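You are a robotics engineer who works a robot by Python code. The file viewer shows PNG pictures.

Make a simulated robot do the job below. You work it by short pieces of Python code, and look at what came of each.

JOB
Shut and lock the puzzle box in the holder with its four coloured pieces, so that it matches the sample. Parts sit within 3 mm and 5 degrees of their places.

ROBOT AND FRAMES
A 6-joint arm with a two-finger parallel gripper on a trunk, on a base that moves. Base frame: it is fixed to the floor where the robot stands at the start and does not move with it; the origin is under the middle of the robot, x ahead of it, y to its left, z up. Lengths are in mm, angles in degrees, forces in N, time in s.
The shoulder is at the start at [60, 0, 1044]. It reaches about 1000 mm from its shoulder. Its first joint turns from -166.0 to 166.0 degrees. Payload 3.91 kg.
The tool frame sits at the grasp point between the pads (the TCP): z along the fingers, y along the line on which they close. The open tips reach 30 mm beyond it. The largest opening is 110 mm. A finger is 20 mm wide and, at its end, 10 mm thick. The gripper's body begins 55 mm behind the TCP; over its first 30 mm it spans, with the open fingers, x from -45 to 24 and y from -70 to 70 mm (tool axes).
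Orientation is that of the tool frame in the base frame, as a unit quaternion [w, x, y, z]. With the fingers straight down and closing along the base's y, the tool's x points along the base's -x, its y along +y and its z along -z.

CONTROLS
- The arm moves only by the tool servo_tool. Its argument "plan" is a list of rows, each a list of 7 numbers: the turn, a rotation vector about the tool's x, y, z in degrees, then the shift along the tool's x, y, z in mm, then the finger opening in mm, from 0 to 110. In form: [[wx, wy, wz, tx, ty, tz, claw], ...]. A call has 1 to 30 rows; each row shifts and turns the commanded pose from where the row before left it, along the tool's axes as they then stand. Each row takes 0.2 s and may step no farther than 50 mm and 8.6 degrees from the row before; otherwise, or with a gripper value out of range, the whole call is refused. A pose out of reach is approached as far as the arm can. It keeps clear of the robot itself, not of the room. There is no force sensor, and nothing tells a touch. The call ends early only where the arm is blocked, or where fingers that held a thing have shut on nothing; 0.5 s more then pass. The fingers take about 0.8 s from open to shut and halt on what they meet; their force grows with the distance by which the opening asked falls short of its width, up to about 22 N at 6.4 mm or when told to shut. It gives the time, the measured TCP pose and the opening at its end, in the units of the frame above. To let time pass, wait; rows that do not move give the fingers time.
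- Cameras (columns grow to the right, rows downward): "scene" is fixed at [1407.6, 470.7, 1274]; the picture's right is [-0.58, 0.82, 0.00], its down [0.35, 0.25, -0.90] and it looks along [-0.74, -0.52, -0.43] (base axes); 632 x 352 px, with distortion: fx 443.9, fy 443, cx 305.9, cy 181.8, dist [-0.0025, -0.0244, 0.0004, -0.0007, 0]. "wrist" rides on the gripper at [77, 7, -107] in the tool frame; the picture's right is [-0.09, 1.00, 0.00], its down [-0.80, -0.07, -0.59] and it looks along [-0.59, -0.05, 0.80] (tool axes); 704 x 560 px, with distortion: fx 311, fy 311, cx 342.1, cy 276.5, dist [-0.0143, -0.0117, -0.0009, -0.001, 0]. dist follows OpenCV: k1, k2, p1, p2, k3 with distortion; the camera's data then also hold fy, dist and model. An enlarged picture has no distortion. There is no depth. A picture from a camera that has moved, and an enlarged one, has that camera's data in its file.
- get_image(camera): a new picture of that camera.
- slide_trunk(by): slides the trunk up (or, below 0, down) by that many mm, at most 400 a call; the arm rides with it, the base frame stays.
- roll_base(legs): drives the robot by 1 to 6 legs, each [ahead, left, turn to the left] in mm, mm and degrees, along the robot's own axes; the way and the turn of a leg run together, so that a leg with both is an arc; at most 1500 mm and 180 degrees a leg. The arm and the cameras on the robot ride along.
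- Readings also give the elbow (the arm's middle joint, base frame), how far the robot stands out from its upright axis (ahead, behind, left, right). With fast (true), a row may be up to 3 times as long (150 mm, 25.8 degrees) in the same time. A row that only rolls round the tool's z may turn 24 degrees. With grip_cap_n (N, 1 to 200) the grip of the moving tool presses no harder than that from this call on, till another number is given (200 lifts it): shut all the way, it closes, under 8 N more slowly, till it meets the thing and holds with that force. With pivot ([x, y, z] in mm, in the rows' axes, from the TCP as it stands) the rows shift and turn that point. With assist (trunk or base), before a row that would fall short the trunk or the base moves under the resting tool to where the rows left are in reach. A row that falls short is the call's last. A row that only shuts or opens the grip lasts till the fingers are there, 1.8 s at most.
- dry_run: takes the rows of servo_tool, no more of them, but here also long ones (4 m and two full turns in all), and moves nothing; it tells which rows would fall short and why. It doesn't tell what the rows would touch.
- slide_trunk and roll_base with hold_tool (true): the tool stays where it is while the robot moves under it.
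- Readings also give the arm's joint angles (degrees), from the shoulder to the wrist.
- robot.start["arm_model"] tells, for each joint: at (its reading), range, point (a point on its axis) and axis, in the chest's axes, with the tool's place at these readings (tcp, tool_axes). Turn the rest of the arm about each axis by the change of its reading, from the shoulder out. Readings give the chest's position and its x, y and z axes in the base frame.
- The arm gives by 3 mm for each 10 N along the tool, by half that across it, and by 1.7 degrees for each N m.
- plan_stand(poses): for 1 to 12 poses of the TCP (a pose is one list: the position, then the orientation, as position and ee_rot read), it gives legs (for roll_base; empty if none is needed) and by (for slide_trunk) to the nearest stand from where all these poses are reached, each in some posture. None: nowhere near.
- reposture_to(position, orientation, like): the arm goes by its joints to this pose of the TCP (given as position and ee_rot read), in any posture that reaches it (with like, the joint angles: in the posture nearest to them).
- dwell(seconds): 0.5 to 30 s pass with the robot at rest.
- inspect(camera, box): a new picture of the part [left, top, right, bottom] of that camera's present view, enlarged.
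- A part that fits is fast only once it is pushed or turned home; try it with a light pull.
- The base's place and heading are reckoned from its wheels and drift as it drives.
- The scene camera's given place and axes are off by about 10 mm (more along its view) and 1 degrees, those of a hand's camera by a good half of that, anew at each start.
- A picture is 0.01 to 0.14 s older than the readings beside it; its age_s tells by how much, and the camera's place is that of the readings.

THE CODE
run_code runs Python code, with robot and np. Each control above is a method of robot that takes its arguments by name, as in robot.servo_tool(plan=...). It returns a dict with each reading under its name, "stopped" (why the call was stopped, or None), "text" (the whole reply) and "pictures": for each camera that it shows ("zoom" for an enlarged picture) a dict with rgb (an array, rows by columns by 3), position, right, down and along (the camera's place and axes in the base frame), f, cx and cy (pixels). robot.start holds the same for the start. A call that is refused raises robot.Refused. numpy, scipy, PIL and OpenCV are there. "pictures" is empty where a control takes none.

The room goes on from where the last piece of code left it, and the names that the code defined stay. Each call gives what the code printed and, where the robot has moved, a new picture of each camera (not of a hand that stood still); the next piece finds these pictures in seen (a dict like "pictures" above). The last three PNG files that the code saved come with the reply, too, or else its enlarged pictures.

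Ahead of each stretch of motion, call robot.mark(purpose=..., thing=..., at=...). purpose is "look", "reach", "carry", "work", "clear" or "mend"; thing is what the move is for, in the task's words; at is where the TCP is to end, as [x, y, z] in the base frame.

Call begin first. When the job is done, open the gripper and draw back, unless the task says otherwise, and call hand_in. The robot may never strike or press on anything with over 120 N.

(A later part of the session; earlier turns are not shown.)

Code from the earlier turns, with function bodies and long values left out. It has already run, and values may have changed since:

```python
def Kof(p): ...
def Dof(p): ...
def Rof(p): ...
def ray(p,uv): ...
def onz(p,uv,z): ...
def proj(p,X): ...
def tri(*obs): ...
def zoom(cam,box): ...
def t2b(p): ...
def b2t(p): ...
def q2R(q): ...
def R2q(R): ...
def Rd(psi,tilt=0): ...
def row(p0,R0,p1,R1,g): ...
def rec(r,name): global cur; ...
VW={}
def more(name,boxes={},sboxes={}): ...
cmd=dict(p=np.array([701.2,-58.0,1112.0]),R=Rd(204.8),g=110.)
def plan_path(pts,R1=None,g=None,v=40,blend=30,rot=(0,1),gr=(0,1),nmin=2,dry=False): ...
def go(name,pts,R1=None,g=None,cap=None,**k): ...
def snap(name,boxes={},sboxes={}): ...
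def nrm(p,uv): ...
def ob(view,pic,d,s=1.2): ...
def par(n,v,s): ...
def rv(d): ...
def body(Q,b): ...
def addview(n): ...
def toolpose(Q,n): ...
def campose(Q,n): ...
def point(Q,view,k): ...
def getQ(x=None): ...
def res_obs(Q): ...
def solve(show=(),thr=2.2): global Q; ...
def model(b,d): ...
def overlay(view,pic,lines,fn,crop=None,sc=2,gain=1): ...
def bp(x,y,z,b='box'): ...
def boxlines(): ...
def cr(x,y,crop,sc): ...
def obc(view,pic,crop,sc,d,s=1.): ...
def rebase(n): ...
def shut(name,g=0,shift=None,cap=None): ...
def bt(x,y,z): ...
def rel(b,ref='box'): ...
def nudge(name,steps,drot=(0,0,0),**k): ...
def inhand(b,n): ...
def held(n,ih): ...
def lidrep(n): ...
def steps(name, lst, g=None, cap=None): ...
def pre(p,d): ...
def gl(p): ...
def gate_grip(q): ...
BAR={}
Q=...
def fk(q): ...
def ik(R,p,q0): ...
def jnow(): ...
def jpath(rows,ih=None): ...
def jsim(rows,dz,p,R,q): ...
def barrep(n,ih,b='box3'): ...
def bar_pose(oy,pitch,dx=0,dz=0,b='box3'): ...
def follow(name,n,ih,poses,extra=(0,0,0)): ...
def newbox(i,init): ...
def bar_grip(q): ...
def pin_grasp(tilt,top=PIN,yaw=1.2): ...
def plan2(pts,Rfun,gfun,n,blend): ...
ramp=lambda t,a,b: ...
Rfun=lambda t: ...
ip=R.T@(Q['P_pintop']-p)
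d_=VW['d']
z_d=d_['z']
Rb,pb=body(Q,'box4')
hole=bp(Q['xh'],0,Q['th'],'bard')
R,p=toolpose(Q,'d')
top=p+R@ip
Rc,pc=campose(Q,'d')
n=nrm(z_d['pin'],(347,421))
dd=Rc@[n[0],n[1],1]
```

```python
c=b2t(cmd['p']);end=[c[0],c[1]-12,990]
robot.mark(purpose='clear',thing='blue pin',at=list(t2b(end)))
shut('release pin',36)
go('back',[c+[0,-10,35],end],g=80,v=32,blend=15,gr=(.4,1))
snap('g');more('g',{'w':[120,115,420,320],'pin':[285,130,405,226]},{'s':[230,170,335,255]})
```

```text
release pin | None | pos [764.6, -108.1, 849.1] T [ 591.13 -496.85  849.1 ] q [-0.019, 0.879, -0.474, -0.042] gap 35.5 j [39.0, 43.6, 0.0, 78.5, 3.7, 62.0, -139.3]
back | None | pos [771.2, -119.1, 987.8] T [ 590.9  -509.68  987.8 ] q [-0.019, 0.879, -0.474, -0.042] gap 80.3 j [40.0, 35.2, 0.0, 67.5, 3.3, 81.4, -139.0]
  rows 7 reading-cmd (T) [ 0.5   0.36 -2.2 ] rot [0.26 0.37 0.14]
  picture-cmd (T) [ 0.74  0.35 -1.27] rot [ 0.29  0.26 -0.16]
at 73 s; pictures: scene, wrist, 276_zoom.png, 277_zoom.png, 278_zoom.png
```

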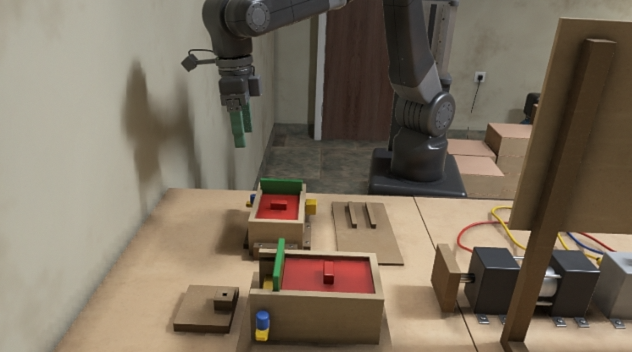

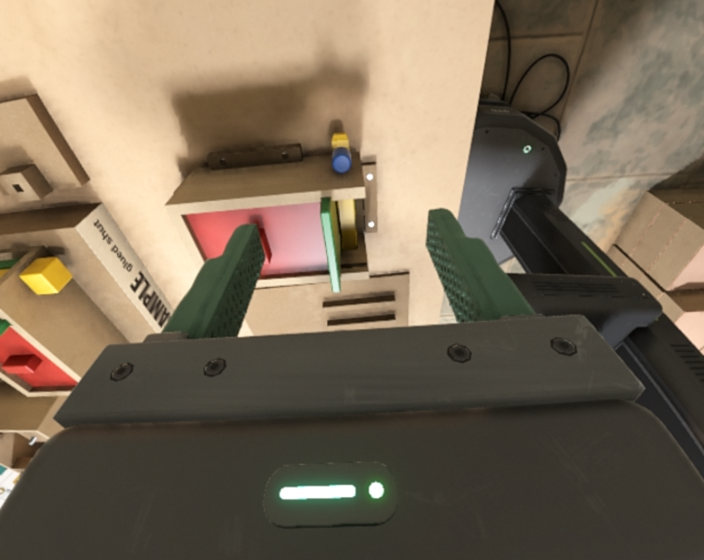

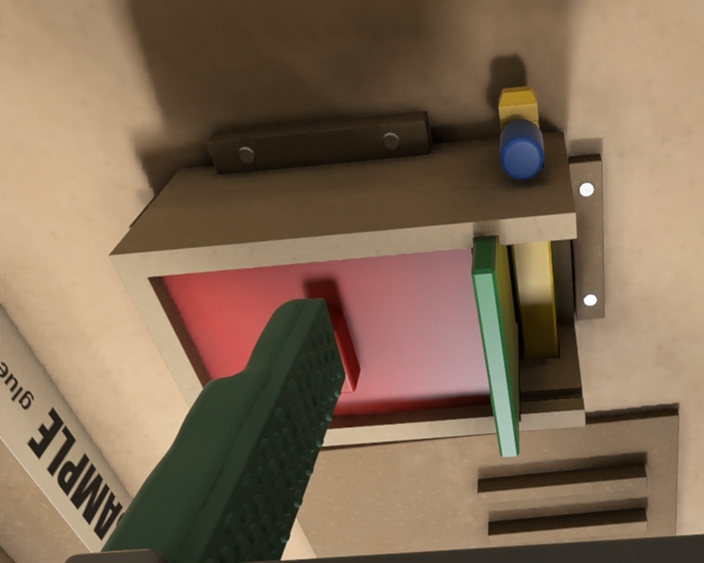

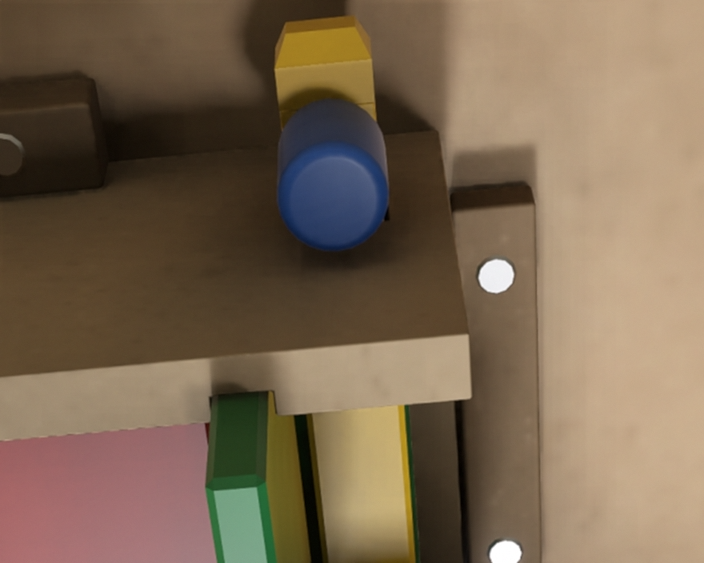

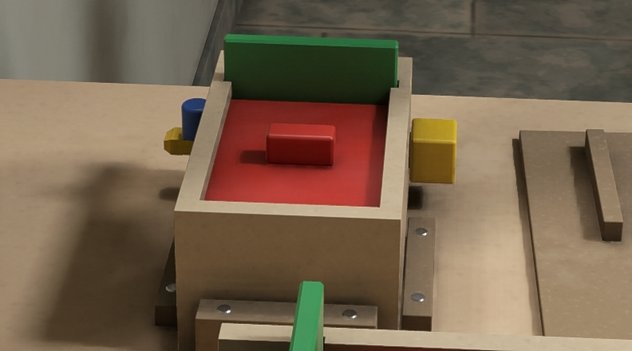

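```python
g_=VW['g'];addview('g');z_g=g_['z'];newbox(5,Q['box4'])
for k in('fpin','fg1','fg2'): par('P_'+k,t2b([590,-460,860]),1000)
ob('g',z_g['pin'],dict(sc1=(496,276),sc2=(505,553),fpin=(333,200),fg1=(236,488),**pre('5',dict(fmo=(468,334),fmi=(470,399),fmb=(437,131),sm1=(277,414),sm2=(273,391),sm3=(210,396)))),1.3)
ob('g',z_g['w'],dict(fg2=(510,455),**pre('5',dict(bmo=(109,255),bmi=(147,277),fpo=(585,425)))),1.3)
ob('S',z_g['s'],dict(fpin=(195,104),fg1=(227,37),fg2=(396,43),**pre('5',dict(bmo=(175,210),bmi=(202,200),bpi=(380,207),bpo=(401,220),fpo=(413,58)))),1.5)
solve(['box5','box'],thr=3.3)
Rb,pb=body(Q,'box5')
for k in('fpin','fg1','fg2'): print(k,Rb.T@(Q['P_'+k]-pb))
Rc,pc=campose(Q,'S')
def sray(uv,z):
    n=nrm(z_g['s'],uv);d=Rc@[n[0],n[1],1];return Rb.T@(pc+d*(pb[2]+z-pc[2])/d[2]-pb)
print('lid handle',sray((301,130.5),-9+Q['hh']),'bar head top centre',sray((435,131),-44.75+Q['hz']))
print('sample: pin',Q['spy'],Q['spz'],'gate top',Q['sgz'],'lid handle x',Q['slx'],'bar head centre',Q['sy']+Q['hl']/2)
```

```text
box [ 571.34 -430.07  855.18    1.3 ] +- [0.17 0.18 0.32 0.06]
box5 [ 571.9  -430.74  855.16    1.4 ] +- [0.25 0.27 0.33 0.12]
rms 0.6618716122263245
  big A b_h0pt [-2.86  1.67]
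  big W m1 [3.04 1.61]
fpin [ 17.11 -60.97 -22.45]
fg1 [ 32.12 -42.55  22.89]
fg2 [31.99 41.99 22.71]
lid handle [99.12  0.24  6.97] bar head top centre [ 19.03  63.14 -32.52]
sample: pin -60.58015512122438 -22.34610830722402 gate top 22.851064415154433 lid handle x 97.8822390028019 bar head centre 62.32010112627535
at 73 s; pictures: none, as the robot has not moved
```

Request:
hand_in()

```text
Handed in.
```

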